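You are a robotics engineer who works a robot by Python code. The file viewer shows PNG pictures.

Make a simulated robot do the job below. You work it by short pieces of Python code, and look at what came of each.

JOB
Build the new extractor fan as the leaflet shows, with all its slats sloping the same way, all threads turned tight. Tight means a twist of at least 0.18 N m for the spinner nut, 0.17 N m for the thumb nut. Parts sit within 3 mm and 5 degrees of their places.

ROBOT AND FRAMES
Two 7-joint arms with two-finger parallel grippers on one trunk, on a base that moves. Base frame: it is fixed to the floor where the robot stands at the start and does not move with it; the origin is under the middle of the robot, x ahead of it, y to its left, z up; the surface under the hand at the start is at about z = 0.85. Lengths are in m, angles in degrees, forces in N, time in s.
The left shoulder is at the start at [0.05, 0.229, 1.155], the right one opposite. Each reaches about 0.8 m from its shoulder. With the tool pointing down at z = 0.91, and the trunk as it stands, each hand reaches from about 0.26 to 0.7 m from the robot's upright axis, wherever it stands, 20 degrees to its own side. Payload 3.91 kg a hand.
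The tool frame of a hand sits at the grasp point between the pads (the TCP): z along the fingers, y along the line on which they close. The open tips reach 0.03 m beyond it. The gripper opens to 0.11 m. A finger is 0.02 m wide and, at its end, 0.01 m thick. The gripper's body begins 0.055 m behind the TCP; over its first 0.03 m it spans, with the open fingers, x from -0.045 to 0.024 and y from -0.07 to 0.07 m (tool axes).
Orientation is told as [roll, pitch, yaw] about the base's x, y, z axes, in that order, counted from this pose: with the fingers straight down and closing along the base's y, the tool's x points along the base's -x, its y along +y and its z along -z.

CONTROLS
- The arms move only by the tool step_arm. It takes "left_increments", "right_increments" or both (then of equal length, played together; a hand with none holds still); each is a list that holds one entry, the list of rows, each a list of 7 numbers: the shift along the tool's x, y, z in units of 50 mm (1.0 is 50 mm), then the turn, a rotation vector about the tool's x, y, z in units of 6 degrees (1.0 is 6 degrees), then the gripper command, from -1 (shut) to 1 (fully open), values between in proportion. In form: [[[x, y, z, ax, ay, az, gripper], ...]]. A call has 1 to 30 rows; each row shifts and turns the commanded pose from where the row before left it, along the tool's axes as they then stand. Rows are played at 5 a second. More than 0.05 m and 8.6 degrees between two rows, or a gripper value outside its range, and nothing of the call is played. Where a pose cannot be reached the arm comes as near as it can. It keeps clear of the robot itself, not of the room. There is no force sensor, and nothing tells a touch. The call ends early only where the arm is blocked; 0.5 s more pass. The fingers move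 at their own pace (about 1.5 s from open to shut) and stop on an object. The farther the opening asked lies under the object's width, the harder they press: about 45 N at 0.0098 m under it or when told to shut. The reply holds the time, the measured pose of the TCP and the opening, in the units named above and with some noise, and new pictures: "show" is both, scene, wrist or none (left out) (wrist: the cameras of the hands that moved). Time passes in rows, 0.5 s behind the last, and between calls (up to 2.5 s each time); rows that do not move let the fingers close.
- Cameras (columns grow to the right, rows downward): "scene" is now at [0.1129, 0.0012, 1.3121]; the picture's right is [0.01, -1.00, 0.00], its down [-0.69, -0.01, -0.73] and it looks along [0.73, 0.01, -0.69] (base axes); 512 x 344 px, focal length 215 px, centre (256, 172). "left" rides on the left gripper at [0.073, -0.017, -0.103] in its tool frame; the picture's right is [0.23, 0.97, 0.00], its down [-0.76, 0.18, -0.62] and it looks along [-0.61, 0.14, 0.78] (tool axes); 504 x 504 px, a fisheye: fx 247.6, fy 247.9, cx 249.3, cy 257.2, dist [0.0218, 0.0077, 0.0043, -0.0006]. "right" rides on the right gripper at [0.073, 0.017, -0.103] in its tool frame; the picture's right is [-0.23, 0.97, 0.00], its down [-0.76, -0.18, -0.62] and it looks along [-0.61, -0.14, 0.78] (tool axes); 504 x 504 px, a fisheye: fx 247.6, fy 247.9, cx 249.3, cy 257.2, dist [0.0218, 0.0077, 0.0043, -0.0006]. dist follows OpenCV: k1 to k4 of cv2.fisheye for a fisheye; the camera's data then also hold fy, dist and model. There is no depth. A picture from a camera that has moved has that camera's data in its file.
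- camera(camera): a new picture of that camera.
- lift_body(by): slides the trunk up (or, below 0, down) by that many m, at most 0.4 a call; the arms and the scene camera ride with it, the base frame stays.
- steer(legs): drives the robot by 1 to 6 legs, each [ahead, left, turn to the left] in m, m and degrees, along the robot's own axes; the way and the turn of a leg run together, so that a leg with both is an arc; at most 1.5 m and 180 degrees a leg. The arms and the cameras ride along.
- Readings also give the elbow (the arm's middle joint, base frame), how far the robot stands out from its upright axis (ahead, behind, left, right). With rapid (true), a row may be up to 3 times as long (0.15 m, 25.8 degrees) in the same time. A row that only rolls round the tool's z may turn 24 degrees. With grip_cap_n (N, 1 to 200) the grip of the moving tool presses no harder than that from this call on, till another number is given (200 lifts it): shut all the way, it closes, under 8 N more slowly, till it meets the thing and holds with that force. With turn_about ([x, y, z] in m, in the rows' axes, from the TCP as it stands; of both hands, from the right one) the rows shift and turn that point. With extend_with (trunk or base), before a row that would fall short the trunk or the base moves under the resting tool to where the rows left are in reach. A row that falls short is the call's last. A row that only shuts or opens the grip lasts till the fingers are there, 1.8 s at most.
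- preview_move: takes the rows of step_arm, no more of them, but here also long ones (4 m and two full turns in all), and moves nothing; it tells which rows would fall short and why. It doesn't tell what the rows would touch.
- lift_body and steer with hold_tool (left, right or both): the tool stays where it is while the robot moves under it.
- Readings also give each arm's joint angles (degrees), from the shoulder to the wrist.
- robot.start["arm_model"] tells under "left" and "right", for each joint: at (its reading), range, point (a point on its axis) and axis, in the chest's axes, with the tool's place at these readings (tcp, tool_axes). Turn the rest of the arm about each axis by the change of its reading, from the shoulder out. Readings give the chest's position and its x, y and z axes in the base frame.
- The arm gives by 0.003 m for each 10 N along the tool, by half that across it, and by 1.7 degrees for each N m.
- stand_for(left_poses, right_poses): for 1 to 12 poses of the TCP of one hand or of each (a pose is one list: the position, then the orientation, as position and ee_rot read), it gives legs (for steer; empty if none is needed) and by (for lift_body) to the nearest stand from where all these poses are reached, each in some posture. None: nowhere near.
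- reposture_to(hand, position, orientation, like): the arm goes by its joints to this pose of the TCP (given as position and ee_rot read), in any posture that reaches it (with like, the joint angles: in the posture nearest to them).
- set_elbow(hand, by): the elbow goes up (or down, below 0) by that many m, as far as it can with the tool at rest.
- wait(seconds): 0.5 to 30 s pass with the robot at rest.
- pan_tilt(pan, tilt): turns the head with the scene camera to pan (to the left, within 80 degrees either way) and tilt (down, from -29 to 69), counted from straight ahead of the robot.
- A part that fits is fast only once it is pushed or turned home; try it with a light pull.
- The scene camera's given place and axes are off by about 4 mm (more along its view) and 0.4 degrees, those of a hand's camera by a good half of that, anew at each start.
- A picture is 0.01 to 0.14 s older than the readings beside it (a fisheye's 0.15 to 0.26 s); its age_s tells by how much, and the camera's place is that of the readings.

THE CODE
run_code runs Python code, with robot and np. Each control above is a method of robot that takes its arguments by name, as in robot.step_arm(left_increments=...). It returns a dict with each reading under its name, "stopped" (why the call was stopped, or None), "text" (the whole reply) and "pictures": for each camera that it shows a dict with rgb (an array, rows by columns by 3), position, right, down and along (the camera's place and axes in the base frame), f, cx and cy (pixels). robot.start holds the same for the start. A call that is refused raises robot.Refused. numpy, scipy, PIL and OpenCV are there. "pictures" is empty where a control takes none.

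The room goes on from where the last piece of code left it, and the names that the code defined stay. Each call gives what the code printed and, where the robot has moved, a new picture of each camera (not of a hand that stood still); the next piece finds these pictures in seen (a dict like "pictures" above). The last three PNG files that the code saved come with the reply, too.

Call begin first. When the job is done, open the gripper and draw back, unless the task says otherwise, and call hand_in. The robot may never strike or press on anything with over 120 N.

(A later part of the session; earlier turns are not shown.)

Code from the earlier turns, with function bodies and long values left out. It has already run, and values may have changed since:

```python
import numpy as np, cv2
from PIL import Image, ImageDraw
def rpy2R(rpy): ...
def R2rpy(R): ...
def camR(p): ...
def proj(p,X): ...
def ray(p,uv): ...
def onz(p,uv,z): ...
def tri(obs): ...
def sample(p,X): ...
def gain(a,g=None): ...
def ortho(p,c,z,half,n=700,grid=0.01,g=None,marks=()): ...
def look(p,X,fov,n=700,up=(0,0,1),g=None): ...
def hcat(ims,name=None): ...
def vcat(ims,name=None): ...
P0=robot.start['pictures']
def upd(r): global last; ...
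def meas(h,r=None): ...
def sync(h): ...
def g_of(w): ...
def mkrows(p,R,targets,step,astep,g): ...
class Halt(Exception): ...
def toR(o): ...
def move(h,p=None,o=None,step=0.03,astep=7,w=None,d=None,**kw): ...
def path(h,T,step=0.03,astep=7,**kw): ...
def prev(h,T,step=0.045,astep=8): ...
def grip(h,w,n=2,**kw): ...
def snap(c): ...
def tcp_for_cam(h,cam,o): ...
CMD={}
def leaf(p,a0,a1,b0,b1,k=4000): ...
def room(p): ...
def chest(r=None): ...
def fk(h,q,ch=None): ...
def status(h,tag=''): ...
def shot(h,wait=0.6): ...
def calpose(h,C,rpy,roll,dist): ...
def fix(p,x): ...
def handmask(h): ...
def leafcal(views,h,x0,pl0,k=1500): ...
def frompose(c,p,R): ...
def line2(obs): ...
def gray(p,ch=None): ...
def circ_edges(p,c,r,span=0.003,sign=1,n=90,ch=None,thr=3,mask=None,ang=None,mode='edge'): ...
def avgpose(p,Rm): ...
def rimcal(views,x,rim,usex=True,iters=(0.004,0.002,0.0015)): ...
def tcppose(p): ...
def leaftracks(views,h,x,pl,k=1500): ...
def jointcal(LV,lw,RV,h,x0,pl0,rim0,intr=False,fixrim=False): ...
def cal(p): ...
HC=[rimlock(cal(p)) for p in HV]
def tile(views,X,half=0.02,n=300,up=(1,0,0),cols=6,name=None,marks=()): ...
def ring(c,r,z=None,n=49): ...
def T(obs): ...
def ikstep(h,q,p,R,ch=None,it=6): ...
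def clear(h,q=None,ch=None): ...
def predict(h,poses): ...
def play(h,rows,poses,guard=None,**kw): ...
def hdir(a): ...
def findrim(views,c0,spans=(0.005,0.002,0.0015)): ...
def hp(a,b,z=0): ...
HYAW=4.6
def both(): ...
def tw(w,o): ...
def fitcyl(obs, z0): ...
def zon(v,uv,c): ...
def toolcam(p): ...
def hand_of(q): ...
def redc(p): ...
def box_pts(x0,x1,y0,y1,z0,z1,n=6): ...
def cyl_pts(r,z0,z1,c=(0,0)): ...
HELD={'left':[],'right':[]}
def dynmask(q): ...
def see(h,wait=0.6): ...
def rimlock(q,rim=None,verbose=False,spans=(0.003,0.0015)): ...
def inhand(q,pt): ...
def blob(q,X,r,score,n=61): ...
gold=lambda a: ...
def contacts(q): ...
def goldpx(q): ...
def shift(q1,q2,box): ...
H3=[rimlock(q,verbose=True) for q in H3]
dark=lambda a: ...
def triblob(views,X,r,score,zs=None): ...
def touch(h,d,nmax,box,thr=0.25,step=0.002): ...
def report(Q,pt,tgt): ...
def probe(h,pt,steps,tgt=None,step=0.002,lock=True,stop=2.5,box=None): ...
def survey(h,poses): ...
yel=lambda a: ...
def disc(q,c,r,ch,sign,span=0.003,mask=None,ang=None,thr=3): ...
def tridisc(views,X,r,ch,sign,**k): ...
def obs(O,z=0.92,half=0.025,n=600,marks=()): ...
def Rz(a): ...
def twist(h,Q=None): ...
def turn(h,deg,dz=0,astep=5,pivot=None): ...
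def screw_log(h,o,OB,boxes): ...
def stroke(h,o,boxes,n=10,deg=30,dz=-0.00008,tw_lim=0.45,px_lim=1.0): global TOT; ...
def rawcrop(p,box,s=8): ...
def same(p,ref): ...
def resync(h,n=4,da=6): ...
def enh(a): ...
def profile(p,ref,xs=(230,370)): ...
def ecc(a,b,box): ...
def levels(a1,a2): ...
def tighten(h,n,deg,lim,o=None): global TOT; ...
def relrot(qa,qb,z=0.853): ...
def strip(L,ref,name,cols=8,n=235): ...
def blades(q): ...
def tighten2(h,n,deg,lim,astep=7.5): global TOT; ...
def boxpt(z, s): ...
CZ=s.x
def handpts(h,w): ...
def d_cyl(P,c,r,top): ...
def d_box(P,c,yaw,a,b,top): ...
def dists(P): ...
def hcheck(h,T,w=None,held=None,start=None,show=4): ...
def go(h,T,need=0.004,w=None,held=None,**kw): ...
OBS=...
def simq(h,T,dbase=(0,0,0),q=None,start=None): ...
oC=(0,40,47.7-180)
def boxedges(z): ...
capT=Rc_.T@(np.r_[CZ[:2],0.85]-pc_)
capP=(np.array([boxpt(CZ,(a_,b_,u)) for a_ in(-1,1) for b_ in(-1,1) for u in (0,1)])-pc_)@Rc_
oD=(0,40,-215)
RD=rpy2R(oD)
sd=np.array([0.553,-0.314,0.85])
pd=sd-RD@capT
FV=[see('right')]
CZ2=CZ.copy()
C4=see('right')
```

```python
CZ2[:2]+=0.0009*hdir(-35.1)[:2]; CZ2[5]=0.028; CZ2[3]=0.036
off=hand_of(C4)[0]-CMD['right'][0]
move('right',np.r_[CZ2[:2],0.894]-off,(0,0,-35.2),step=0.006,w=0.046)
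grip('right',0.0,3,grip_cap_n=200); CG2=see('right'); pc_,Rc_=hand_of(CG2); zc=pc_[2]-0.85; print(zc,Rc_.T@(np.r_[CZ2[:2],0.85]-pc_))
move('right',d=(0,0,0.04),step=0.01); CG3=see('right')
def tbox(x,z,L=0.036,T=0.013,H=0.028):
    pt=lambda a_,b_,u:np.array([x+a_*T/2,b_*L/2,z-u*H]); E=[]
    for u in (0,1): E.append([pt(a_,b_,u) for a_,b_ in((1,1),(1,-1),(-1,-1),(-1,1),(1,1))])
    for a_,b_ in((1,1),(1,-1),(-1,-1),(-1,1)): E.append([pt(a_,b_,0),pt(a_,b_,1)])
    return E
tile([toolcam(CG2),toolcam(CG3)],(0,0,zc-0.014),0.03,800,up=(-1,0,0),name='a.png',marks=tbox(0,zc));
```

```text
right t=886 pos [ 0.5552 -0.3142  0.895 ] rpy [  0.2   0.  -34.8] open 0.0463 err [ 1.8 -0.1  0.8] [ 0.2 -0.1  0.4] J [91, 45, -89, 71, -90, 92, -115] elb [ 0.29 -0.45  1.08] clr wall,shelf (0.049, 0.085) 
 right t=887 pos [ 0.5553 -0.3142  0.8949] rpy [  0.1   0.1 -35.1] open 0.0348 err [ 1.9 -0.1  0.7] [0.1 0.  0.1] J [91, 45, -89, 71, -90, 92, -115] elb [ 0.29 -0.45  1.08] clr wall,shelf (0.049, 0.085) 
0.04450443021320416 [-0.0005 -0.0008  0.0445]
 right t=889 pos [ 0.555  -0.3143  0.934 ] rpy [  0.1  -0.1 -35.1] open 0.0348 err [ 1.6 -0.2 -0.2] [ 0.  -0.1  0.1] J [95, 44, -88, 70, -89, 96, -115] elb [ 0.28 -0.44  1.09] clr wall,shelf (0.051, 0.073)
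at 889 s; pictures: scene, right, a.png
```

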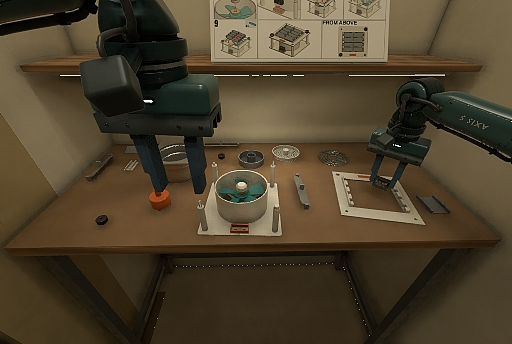

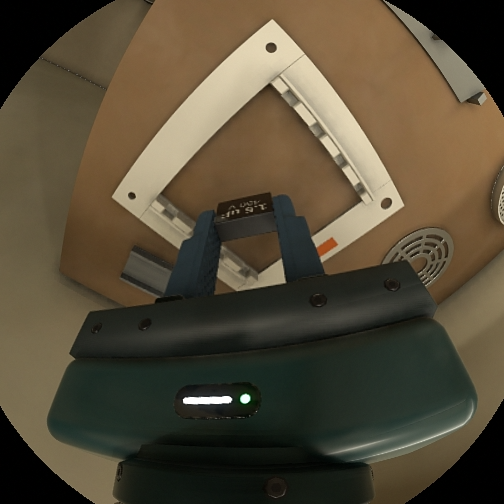

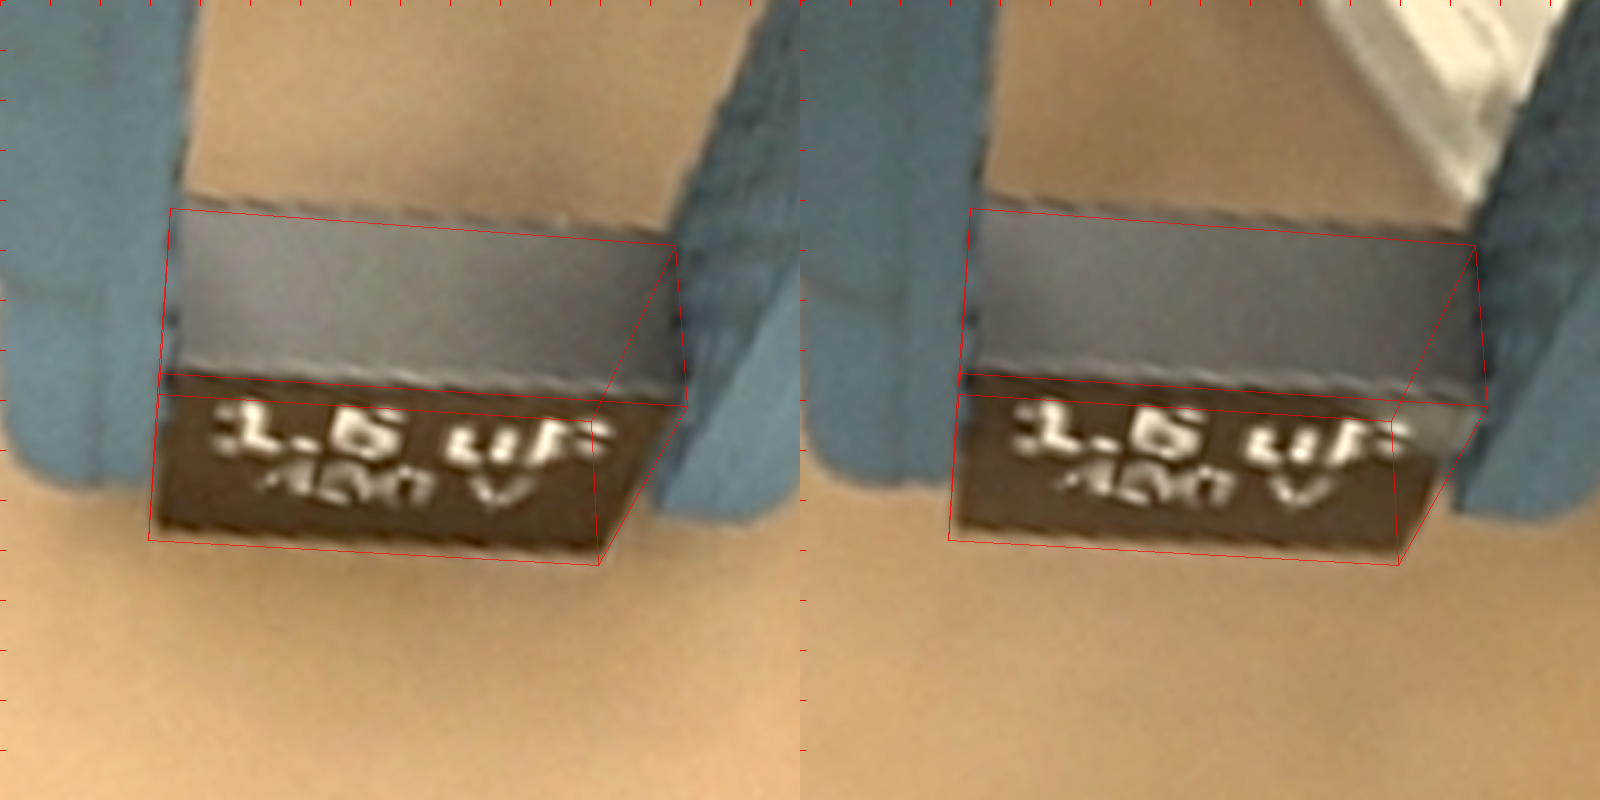

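```python
import inspect,glob
print(status('left')) if False else None
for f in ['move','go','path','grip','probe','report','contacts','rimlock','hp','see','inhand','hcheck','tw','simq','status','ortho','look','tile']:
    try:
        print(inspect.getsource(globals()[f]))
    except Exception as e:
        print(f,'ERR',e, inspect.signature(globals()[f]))
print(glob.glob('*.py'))
print(OBS.keys())
```

```text
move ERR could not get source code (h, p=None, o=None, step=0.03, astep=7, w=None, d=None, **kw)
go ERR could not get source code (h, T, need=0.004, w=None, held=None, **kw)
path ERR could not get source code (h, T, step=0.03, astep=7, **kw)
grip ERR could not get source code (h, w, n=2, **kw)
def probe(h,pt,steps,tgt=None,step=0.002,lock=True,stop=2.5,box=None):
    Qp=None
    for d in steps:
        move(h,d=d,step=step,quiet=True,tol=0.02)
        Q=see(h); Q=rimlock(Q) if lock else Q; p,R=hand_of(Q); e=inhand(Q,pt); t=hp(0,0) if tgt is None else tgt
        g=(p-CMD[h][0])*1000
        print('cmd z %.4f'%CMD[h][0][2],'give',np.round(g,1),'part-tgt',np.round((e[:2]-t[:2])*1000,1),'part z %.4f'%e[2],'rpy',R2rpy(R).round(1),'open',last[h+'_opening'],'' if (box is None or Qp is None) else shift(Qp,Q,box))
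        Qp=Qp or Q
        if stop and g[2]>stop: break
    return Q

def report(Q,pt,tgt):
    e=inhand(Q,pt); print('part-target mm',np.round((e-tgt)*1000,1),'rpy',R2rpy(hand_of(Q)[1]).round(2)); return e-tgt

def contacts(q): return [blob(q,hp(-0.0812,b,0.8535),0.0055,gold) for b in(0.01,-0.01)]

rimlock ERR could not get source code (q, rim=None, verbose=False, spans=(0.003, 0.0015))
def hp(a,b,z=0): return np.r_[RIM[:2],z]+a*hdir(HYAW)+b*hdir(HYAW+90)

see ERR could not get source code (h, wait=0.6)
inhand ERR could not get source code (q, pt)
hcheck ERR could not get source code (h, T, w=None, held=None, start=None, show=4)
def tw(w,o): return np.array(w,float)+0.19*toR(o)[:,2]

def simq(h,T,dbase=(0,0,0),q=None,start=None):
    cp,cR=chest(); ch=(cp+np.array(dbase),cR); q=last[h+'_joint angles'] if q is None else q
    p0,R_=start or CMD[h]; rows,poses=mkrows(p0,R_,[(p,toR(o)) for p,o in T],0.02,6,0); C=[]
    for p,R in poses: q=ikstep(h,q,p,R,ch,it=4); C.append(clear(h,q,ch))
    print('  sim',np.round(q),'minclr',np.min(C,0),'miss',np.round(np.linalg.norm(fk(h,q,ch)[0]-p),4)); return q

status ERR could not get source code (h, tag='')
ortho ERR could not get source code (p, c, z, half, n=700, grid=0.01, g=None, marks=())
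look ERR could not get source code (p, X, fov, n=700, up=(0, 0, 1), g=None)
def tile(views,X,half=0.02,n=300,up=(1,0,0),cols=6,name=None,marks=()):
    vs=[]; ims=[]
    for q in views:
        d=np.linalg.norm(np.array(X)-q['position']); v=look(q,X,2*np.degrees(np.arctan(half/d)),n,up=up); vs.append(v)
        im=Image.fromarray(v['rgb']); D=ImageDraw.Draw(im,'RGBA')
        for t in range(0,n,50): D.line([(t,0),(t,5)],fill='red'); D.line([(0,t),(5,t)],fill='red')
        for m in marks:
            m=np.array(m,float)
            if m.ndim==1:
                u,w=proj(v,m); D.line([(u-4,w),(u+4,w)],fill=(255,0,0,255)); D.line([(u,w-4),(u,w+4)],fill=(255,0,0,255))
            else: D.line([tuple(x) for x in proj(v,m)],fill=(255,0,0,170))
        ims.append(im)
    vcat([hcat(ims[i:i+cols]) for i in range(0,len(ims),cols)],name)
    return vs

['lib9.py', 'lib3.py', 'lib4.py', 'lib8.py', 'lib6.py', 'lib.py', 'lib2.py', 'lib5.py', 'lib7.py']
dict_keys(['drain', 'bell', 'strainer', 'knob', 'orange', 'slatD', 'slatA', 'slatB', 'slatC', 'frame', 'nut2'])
at 889 s; pictures: none, as the robot has not moved
```

```python
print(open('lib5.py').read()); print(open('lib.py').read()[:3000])
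both()
status('left'); status('right')
simq('left',[((0.42,0.14,1.07),(0,0,0)),((0.50,0.28,1.02),(0,0,10))])
hcheck('left',[((0.42,0.14,1.07),(0,0,0)),((0.50,0.28,1.02),(0,0,10))])
```

```text
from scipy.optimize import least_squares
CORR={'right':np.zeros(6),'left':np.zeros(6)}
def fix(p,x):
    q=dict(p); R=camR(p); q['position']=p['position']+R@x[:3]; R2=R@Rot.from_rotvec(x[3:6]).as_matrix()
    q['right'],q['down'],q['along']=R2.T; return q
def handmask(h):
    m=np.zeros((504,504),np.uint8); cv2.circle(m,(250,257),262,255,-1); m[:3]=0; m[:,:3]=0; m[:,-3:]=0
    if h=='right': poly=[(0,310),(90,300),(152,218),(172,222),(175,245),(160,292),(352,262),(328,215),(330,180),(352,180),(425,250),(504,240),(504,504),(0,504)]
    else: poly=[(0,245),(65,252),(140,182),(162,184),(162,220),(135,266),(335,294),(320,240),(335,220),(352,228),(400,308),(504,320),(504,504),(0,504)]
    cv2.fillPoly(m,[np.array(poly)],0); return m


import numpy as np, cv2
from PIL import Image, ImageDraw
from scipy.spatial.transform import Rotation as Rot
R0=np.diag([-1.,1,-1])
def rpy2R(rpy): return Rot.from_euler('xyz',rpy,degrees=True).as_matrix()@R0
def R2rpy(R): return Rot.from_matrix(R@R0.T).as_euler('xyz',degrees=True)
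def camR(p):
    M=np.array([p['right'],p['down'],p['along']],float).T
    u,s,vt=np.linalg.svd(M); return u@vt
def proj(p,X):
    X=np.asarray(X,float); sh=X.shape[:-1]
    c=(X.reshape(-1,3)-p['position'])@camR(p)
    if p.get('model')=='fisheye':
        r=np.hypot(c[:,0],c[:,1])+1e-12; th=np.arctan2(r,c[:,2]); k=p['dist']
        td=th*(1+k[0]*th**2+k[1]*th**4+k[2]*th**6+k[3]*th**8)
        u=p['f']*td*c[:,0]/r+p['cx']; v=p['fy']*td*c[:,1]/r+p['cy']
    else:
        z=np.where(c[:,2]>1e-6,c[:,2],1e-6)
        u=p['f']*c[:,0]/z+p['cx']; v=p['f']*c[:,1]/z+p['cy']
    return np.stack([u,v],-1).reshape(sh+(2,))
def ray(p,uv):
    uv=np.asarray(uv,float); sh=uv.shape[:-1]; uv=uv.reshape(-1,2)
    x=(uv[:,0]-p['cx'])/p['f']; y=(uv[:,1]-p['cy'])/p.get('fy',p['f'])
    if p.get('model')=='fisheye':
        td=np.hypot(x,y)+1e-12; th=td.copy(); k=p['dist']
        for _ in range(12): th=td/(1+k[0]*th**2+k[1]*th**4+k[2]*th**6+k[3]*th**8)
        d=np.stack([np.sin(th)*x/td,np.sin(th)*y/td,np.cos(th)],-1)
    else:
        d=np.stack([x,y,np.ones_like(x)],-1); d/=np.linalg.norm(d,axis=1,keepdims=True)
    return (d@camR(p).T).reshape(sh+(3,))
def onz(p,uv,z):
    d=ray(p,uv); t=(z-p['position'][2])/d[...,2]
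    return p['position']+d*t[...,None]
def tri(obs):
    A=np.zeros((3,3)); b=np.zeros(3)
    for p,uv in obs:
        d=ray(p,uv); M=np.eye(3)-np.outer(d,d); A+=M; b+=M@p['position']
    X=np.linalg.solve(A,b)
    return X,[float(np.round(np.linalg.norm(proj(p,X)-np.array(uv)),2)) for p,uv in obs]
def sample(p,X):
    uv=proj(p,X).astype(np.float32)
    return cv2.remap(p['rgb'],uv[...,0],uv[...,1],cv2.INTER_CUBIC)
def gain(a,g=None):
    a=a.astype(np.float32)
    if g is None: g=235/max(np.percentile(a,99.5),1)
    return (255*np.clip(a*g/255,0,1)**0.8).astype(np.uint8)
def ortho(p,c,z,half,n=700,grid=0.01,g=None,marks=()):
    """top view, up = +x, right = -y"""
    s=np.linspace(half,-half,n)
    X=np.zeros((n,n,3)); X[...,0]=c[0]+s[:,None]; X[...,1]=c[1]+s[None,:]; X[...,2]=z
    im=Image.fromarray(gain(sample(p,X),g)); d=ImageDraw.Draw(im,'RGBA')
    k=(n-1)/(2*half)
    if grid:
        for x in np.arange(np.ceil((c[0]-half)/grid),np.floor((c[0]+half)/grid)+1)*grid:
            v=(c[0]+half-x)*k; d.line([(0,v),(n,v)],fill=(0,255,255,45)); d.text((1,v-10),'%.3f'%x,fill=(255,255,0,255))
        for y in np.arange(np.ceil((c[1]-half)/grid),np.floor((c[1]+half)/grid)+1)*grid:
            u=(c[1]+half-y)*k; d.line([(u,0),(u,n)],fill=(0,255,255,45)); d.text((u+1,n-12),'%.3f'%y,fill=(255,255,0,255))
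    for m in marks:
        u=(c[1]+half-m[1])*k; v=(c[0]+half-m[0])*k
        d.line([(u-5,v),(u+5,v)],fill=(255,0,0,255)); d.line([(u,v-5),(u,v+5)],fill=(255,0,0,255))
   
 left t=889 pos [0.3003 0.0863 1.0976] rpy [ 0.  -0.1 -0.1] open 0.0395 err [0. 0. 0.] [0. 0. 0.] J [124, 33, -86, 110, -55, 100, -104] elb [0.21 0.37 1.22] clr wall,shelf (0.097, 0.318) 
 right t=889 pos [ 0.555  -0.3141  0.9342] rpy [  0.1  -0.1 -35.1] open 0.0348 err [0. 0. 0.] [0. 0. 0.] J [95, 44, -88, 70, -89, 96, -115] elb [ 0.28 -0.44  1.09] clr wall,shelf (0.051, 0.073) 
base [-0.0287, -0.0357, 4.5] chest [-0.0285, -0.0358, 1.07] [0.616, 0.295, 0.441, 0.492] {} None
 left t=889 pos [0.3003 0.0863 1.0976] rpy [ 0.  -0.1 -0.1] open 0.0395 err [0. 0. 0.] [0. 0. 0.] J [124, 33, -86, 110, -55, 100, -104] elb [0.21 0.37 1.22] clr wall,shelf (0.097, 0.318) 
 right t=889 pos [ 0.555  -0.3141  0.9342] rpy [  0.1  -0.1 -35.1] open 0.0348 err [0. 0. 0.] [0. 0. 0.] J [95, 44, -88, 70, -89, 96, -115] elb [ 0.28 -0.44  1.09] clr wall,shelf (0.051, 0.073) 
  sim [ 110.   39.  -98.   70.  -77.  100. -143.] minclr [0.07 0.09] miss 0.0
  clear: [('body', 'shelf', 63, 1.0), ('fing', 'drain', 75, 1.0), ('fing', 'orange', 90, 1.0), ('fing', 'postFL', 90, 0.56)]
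at 889 s; pictures: none, as the robot has not moved
```

```python
go('left',[((0.42,0.16,1.08),(0,0,0)),((0.46,0.28,1.04),(0,0,5))])
HELD['right']=[box_pts(-0.0085,0.007,-0.019,0.019,0.015,0.0455)]
move('right',(0.54,-0.30,1.0),(0,0,-30))
Q=see('right'); Image.fromarray(Q['rgb']).resize((1008,1008),Image.BICUBIC).save('a.png')
T=[((0.47,-0.15,1.02),(0,0,-10)),(hp(-0.0812,0,1.0),(0,0,HYAW))]
simq('right',T+[(hp(-0.0812,0,0.9),(0,0,HYAW))]); hcheck('right',T,w=0.036,held=HELD['right'][0])
hcheck('right',[(hp(-0.0812,0,0.898),(0,0,HYAW))],w=0.036,start=(hp(-0.0812,0,1.0),toR((0,0,HYAW))))
```

```text
clear: [('fing', 'postFL', 105, 0.6), ('body', 'shelf', 109, 1.0), ('fing', 'orange', 110, 1.0), ('fing', 'drain', 116, 1.0)]
 left t=892 pos [0.4597 0.2796 1.0402] rpy [-0.1  0.2  4.8] open 0.0395 err [-0.3 -0.4  0.2] [-0.1  0.2 -0.2] J [112, 45, -95, 81, -76, 103, -143] elb [0.2  0.42 1.16] clr wall,shelf (0.044, 0.135) 
 right t=893 pos [ 0.5411 -0.2985  0.9992] rpy [  0.1   0.2 -30.1] open 0.0348 err [ 1.1  1.5 -0.8] [ 0.2  0.1 -0.1] J [101, 43, -85, 71, -86, 104, -117] elb [ 0.28 -0.44  1.12] clr wall,shelf (0.056, 0.088) 
  sim [  92.    8.  -89.   84.  -88.   91. -104.] minclr [0.057 0.096] miss 0.0
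  clear: [('held', 'postFR', 18, 0.84), ('held', 'duct', 28, 1.0), ('fing', 'postFR', 33, 0.89), ('fing', 'duct', 43, 1.0)]
  clear: [('fing', 'duct', 7, 0.62), ('body', 'postFR', 11, 1.0), ('body', 'postFL', 11, 1.0), ('fing', 'table', 18, 1.0)]
at 893 s; pictures: scene, right, left, a.png
```

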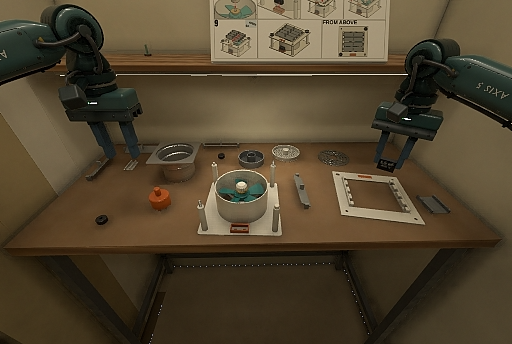

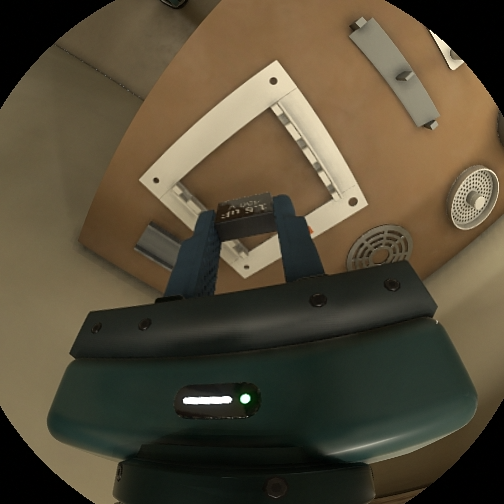

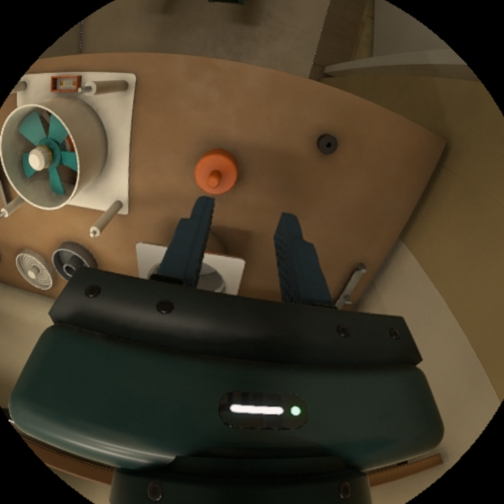

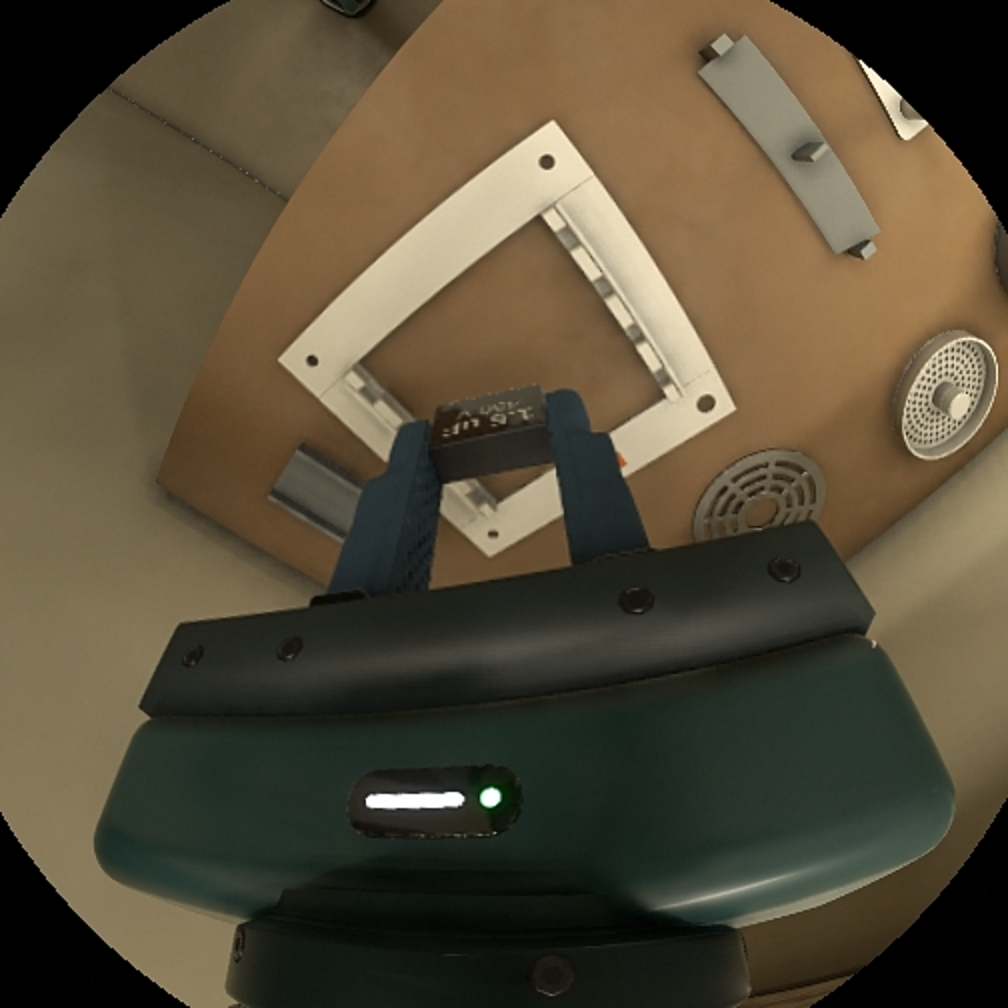

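```python
T=[((0.47,-0.17,1.03),(0,0,-10)),(hp(-0.0812,0,1.02),(0,0,HYAW))]
go('right',T,held=HELD['right'][0],wreal=0.036)
V=[see('right')]
for a,b,z in [(-0.065,0.025,1.0),(-0.065,-0.025,1.0),(-0.0812,0,0.985)]:
    go('right',[(hp(a,b,z),(0,0,HYAW))],held=HELD['right'][0],wreal=0.036,quiet=True); V.append(see('right'))
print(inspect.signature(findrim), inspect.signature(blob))
VL=[rimlock(q,verbose=True) for q in V]
for q in VL:
    try: print(contacts(q))
    except Exception as e: print(e)
hcat([ortho(q,hp(-0.0812,0),0.8535,0.035,480,grid=0,marks=[hp(-0.0812,0.01)[:2],hp(-0.0812,-0.01)[:2]]) for q in VL],'a.png')
Image.fromarray(V[-1]['rgb']).resize((1008,1008),Image.BICUBIC).save('b.png')
```

```text
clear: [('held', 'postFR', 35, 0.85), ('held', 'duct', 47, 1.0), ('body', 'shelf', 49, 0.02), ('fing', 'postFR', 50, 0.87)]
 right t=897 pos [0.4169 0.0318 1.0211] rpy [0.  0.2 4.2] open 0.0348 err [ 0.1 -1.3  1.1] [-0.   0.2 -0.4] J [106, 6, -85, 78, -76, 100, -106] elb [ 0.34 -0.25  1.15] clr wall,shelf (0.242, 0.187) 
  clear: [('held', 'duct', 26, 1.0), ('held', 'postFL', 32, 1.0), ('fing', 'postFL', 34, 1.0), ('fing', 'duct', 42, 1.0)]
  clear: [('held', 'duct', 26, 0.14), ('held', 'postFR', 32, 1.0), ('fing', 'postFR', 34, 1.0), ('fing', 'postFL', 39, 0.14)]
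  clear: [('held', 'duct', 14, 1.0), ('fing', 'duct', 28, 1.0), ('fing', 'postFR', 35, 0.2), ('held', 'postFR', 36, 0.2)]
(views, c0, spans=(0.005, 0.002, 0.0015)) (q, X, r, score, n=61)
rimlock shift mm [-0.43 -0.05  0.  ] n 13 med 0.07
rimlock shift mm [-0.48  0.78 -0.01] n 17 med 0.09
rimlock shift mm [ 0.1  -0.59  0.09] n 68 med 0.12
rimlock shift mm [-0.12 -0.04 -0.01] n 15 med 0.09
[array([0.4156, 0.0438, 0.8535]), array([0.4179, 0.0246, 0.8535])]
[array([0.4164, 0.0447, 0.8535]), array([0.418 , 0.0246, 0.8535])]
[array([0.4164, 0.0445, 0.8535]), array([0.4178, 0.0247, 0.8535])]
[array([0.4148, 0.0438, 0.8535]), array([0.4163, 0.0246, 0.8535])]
at 901 s; pictures: scene, right, a.png, b.png
```

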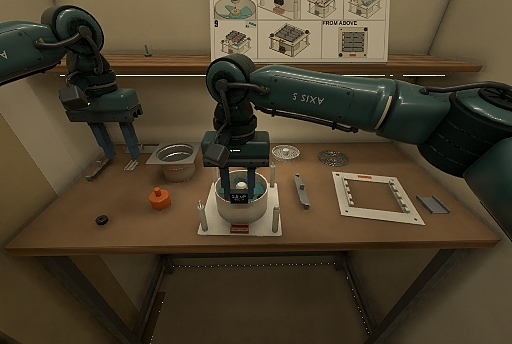

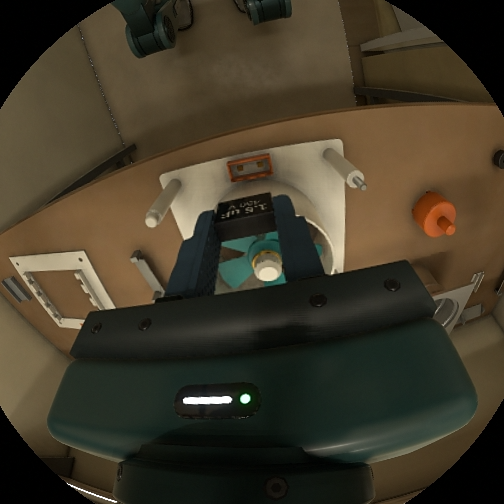

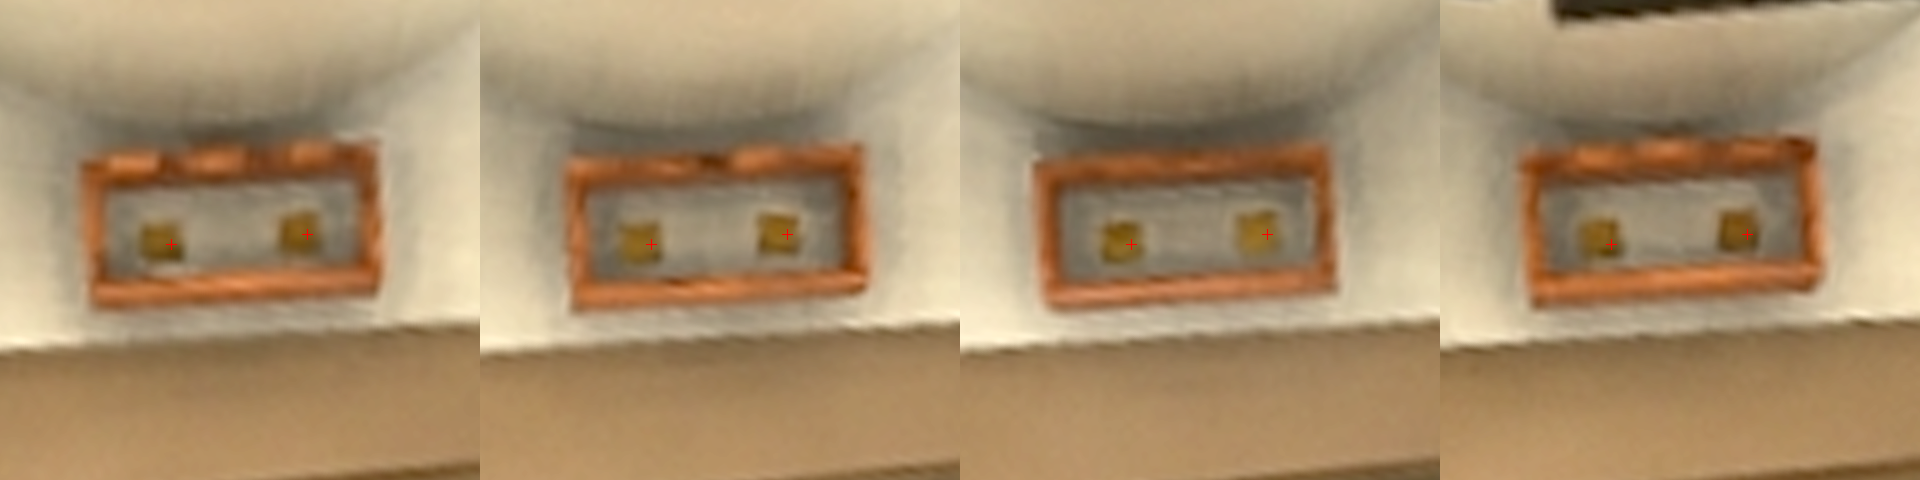

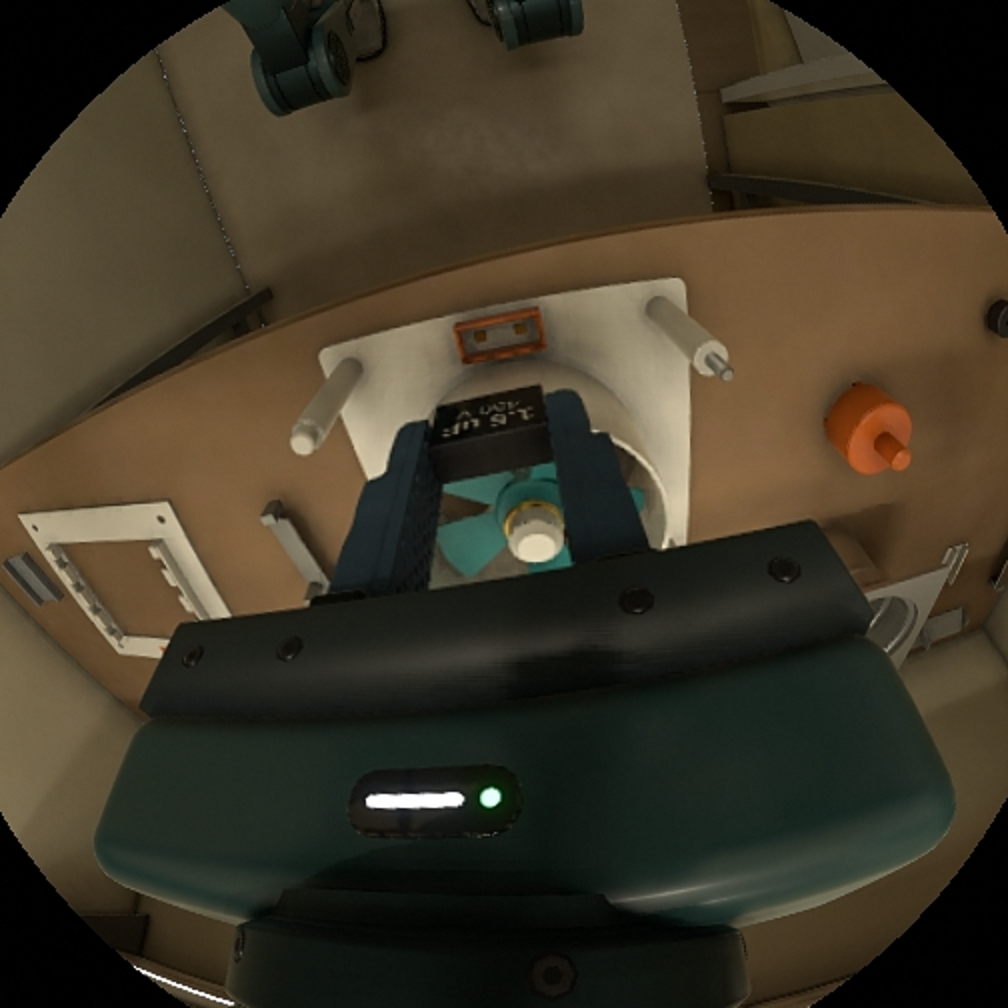

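```python
HYAW=3.7
cpt=np.array([-0.0008,0,zc])
def capoff(Q):
    c=contacts(Q); m=(c[0]+c[1])/2; e=inhand(Q,cpt); yaw=np.degrees(np.arctan2(-(c[0]-c[1])[0],(c[0]-c[1])[1]))
    print('contacts mid',m,'yaw %.1f'%yaw,'part-sock mm',np.round((e-m)*1000,1),'rpy',R2rpy(hand_of(Q)[1]).round(2)); return e-m
VV=[]
for z in (0.955,0.935):
    go('right',[(hp(-0.0820,0,z),(0,0,HYAW))],held=None,wreal=0.036,step=0.012); Q=see('right'); VV.append(Q); off=capoff(Q)
hcat([ortho(q,hp(-0.0812,0),0.8535,0.035,640,grid=0,marks=[hp(-0.0812,0.01)[:2],hp(-0.0812,-0.01)[:2]]) for q in VV],'a.png')
```

```text
clear: [('fing', 'duct', 9, 1.0), ('fing', 'postFL', 39, 1.0), ('fing', 'postFR', 39, 1.0), ('body', 'postFL', 68, 1.0)]
 right t=902 pos [0.4165 0.0345 0.9556] rpy [0.  0.4 3.6] open 0.0348 err [0.6 0.2 0.6] [-0.   0.4 -0.1] J [100, 7, -90, 82, -80, 93, -104] elb [ 0.34 -0.26  1.12] clr wall,shelf (0.235, 0.181) 
contacts mid [0.4152 0.0344 0.8535] yaw 2.5 part-sock mm [ 1.4  0.2 57.3] rpy [0.03 0.38 3.7 ]
  clear: [('fing', 'duct', 8, 1.0), ('fing', 'postFL', 39, 0.33), ('fing', 'postFR', 39, 0.33), ('body', 'postFL', 48, 1.0)]
 right t=904 pos [0.4169 0.0345 0.9361] rpy [0.  0.4 3.6] open 0.0348 err [1.  0.2 1.1] [-0.   0.4 -0.1] J [98, 7, -91, 83, -82, 92, -104] elb [ 0.34 -0.26  1.12] clr wall,shelf (0.234, 0.181) 
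contacts mid [0.4154 0.0352 0.8535] yaw -0.3 part-sock mm [ 1.3 -0.2 38.4] rpy [0.02 0.32 3.69]
at 904 s; pictures: scene, right, a.png
```

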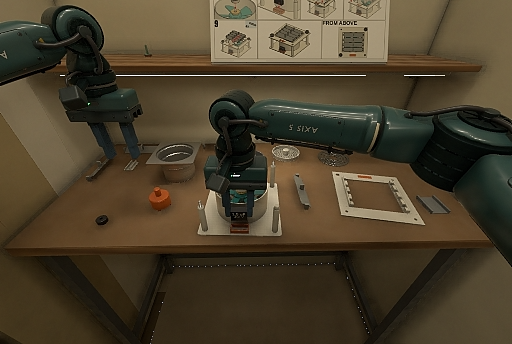

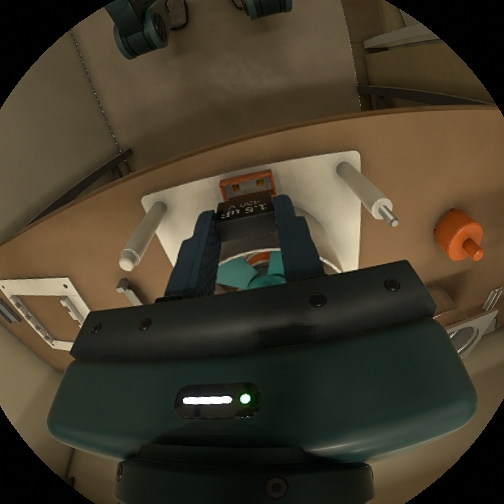

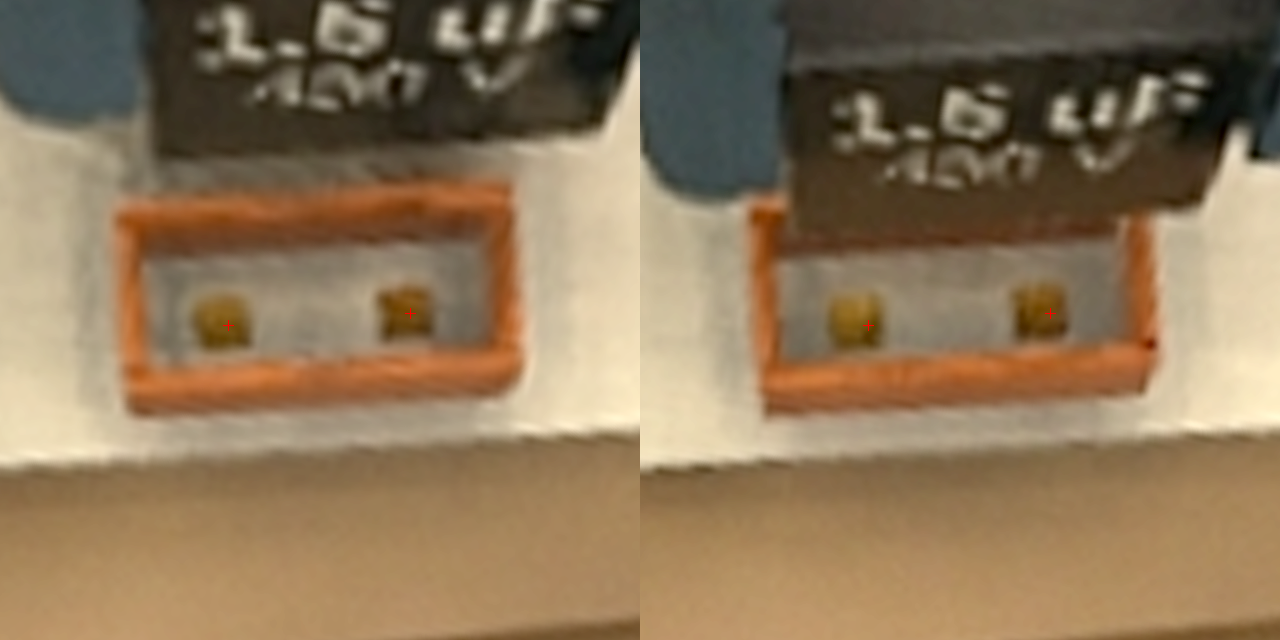

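```python
def gold2(q,X,r=0.0045):
    s=np.linspace(-r,r,61); P=np.zeros((61,61,3)); P[...,0]=X[0]+s[:,None]; P[...,1]=X[1]+s[None,:]; P[...,2]=X[2]
    a=sample(q,P).astype(float); R_,G_,B_=a[...,0],a[...,1],a[...,2]
    sc=np.clip((G_-B_)/(G_+1)-0.4,0,None)*(G_/(R_+1)>0.66)
    return (P*sc[...,None]).sum((0,1))/sc.sum()
def contacts(q): return [gold2(q,hp(-0.0812,b,0.8535)) for b in(0.01,-0.01)]
for q in V+VV: capoff(q)
print(hp(-0.0812,0))
go('right',[(hp(-0.0820,0.0005,0.912),(0,0,HYAW))],wreal=0.036,step=0.008); Q=see('right')
p,R=hand_of(Q)
E=[p+R@np.array(x) for x in [(-0.0008+0.0065,-0.018,zc),(-0.0008+0.0065,0.018,zc)]]
print(inhand(Q,cpt))
vs=tile([Q],hp(-0.0812,0,0.862),0.03,900,up=(0,0,1),name='a.png',marks=[np.array(E),np.array([hp(-0.0812-0.007,-0.0185,0.862),hp(-0.0812-0.007,0.0185,0.862)])])
```

```text
contacts mid [0.4174 0.0346 0.8535] yaw 2.6 part-sock mm [  0.7  -2.  122.9] rpy [0.03 0.18 4.79]
contacts mid [0.4171 0.034  0.8535] yaw 3.6 part-sock mm [ 14.8  23.7 103.5] rpy [-0.05  0.23  4.75]
contacts mid [0.4169 0.0352 0.8535] yaw 5.1 part-sock mm [ 19.4 -26.6 103. ] rpy [0.04 0.24 4.79]
contacts mid [0.4173 0.0347 0.8535] yaw 3.0 part-sock mm [ 0.8 -2.8 87.8] rpy [-0.03  0.18  4.83]
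contacts mid [0.417  0.0353 0.8535] yaw 1.8 part-sock mm [-0.4 -0.7 57.3] rpy [0.03 0.38 3.7 ]
contacts mid [0.4179 0.0361 0.8535] yaw 6.4 part-sock mm [-1.2 -1.2 38.4] rpy [0.02 0.32 3.69]
[0.4167 0.0344 0.    ]
  clear: [('fing', 'duct', 8, 1.0), ('body', 'postFL', 25, 1.0), ('body', 'postFR', 25, 1.0), ('fing', 'table', 32, 1.0)]
 right t=905 pos [0.4161 0.0352 0.9122] rpy [0.  0.4 3.7] open 0.0348 err [0.2 0.4 0.2] [-0.   0.4 -0. ] J [96, 7, -92, 83, -83, 90, -104] elb [ 0.35 -0.26  1.1 ] clr wall,shelf (0.234, 0.184) 
[0.4166 0.0345 0.8682]
at 906 s; pictures: scene, right, a.png
```

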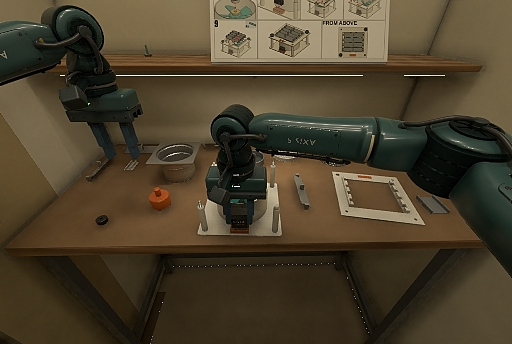

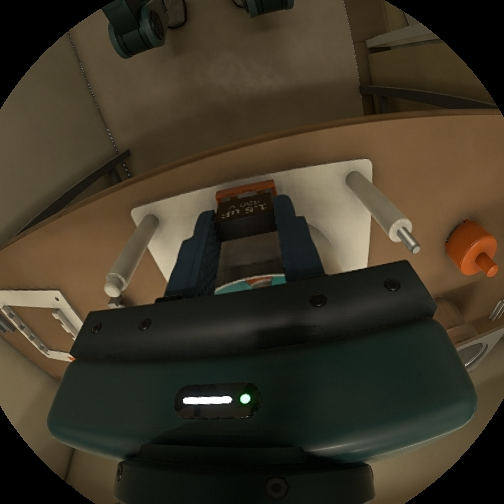

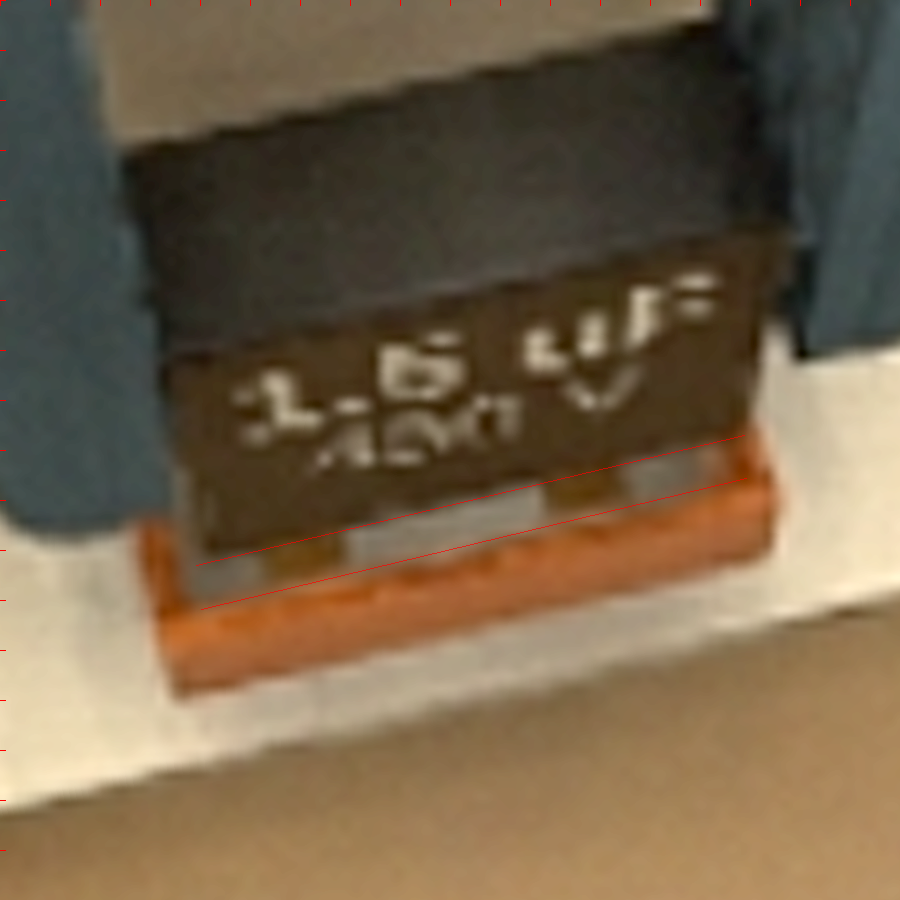

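```python
move('right',d=(0.0001,0.0008,0),quiet=True)
Q=probe('right',cpt,[(0,0,-0.004),(0,0,-0.003),(0,0,-0.003),(0,0,-0.003),(0,0,-0.002),(0,0,-0.002)],tgt=hp(-0.0812,0),lock=False,stop=2.0)
vs=tile([Q],hp(-0.0812,0,0.862),0.03,900,up=(0,0,1),name='a.png')
```

```text
cmd z 0.9080 give [0.1 0.4 1.9] part-tgt [-0.1  1.7] part z 0.8654 rpy [0.1 0.3 3.7] open 0.0348 
cmd z 0.9050 give [ 0.8 -0.3  1.2] part-tgt [0.7 1. ] part z 0.8617 rpy [0.1 0.2 3.6] open 0.0348 
cmd z 0.9020 give [0.4 0.1 2. ] part-tgt [0.2 1.4] part z 0.8595 rpy [0.  0.3 3.7] open 0.0348 
cmd z 0.8990 give [ 0.8 -0.   3.2] part-tgt [0.9 1.3] part z 0.8577 rpy [-0.  -0.1  3.7] open 0.0348
at 912 s; pictures: scene, right, a.png
```

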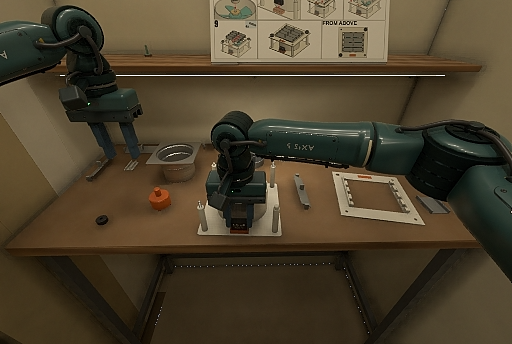

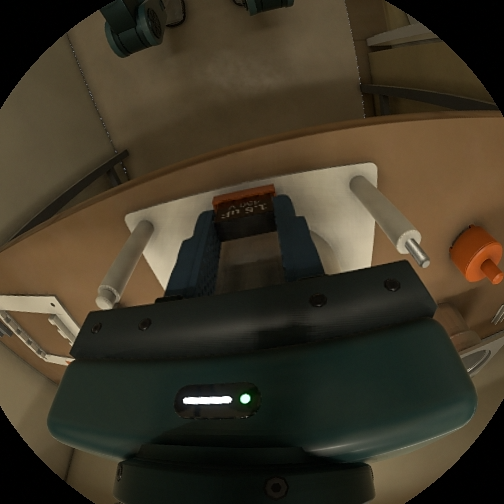

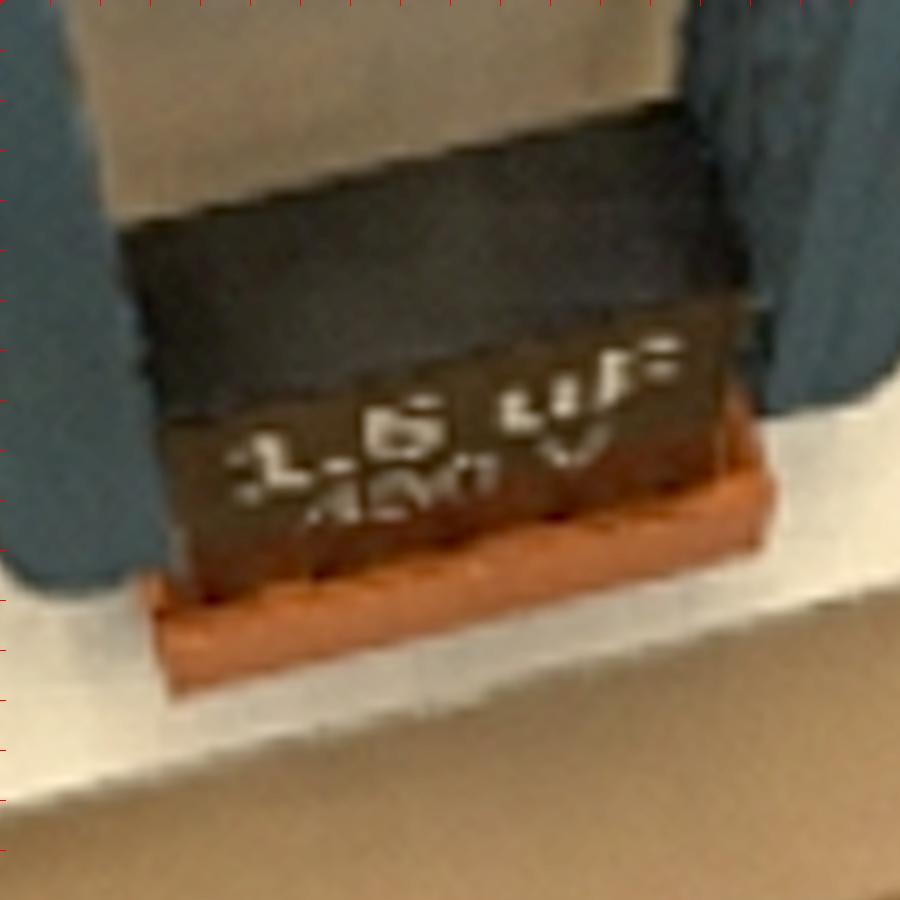

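```python
Q=probe('right',cpt,[(0,0,-0.002)]*6,tgt=hp(-0.0812,0),lock=False,stop=9.0)
vs=tile([Q],hp(-0.0812,0,0.862),0.03,900,up=(0,0,1),name='a.png')
```

```text
cmd z 0.8970 give [ 0.  -0.5  5.2] part-tgt [-0.   0.7] part z 0.8577 rpy [-0.1  0.1  3.7] open 0.0348 
cmd z 0.8950 give [ 0.  -0.2  5.6] part-tgt [0.  1.1] part z 0.8561 rpy [0.  0.1 3.7] open 0.0348 
cmd z 0.8930 give [ 0.6 -0.9  4.3] part-tgt [0.6 0.3] part z 0.8528 rpy [-0.1  0.1  3.7] open 0.0348 
cmd z 0.8910 give [ 0.6 -0.9  6.1] part-tgt [0.6 0.4] part z 0.8526 rpy [-0.   0.1  3.7] open 0.0348 
cmd z 0.8890 give [ 0.5 -1.   8. ] part-tgt [0.6 0.3] part z 0.8525 rpy [0.  0.  3.7] open 0.0348 
cmd z 0.8870 give [0.3 0.3 9.9] part-tgt [0.4 1.7] part z 0.8524 rpy [ 0.1 -0.   3.7] open 0.0348
at 918 s; pictures: scene, right, a.png
```

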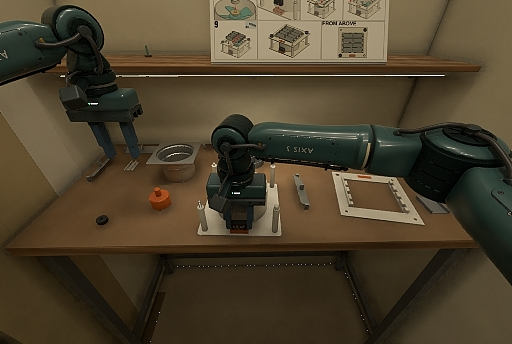

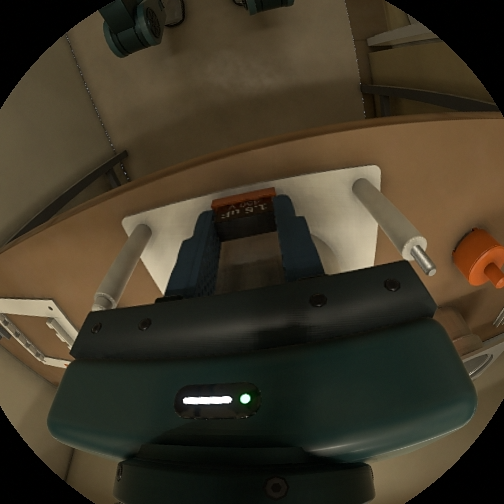

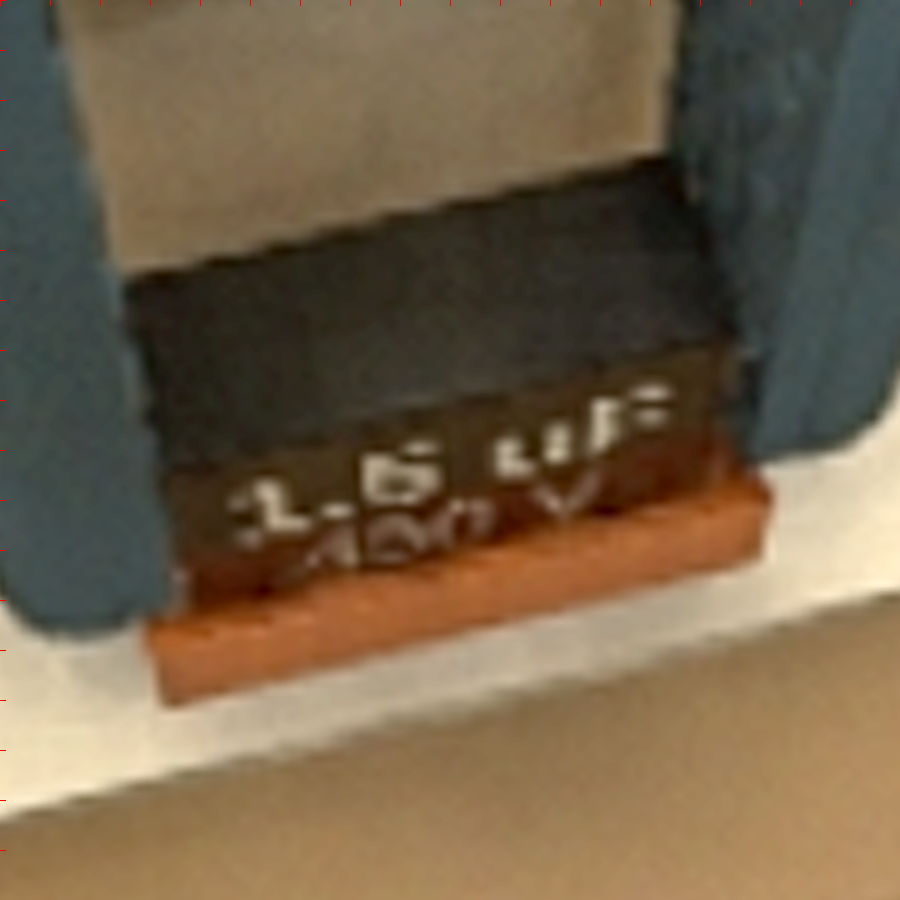

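```python
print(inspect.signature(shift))
move('right',d=(0,0,0.009),step=0.003,quiet=True,tol=0.02); Q0=see('right'); status('right')
move('right',d=(0,0,0.0022),step=0.002,quiet=True,tol=0.02); Q1=see('right'); status('right')
move('right',d=(0,0,-0.0022),step=0.002,quiet=True,tol=0.02)
move('right',d=(0,0,-0.006),step=0.002,quiet=True,tol=0.02); Q2=see('right'); status('right')
move('right',d=(0,0,0.0055),step=0.002,quiet=True,tol=0.02)
def crop(q,b,k=6): return Image.fromarray(gain(q['rgb'][b[1]:b[3],b[0]:b[2]])).resize(((b[2]-b[0])*k,(b[3]-b[1])*k),Image.BICUBIC)
hcat([crop(q,(195,170,300,250)) for q in (Q0,Q1,Q2)],'a.png')
```

```text
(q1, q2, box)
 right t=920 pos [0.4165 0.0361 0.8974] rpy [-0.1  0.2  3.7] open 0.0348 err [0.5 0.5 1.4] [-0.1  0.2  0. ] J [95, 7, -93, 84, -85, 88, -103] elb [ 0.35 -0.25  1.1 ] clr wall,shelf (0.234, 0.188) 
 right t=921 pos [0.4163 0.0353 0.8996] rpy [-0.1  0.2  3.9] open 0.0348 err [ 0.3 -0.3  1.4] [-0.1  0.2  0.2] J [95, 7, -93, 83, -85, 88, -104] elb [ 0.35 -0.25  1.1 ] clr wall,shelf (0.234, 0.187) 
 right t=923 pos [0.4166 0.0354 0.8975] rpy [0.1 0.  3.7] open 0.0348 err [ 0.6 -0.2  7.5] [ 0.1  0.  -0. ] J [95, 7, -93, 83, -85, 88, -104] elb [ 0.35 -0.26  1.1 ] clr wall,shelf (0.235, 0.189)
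at 924 s; pictures: scene, a.png
```

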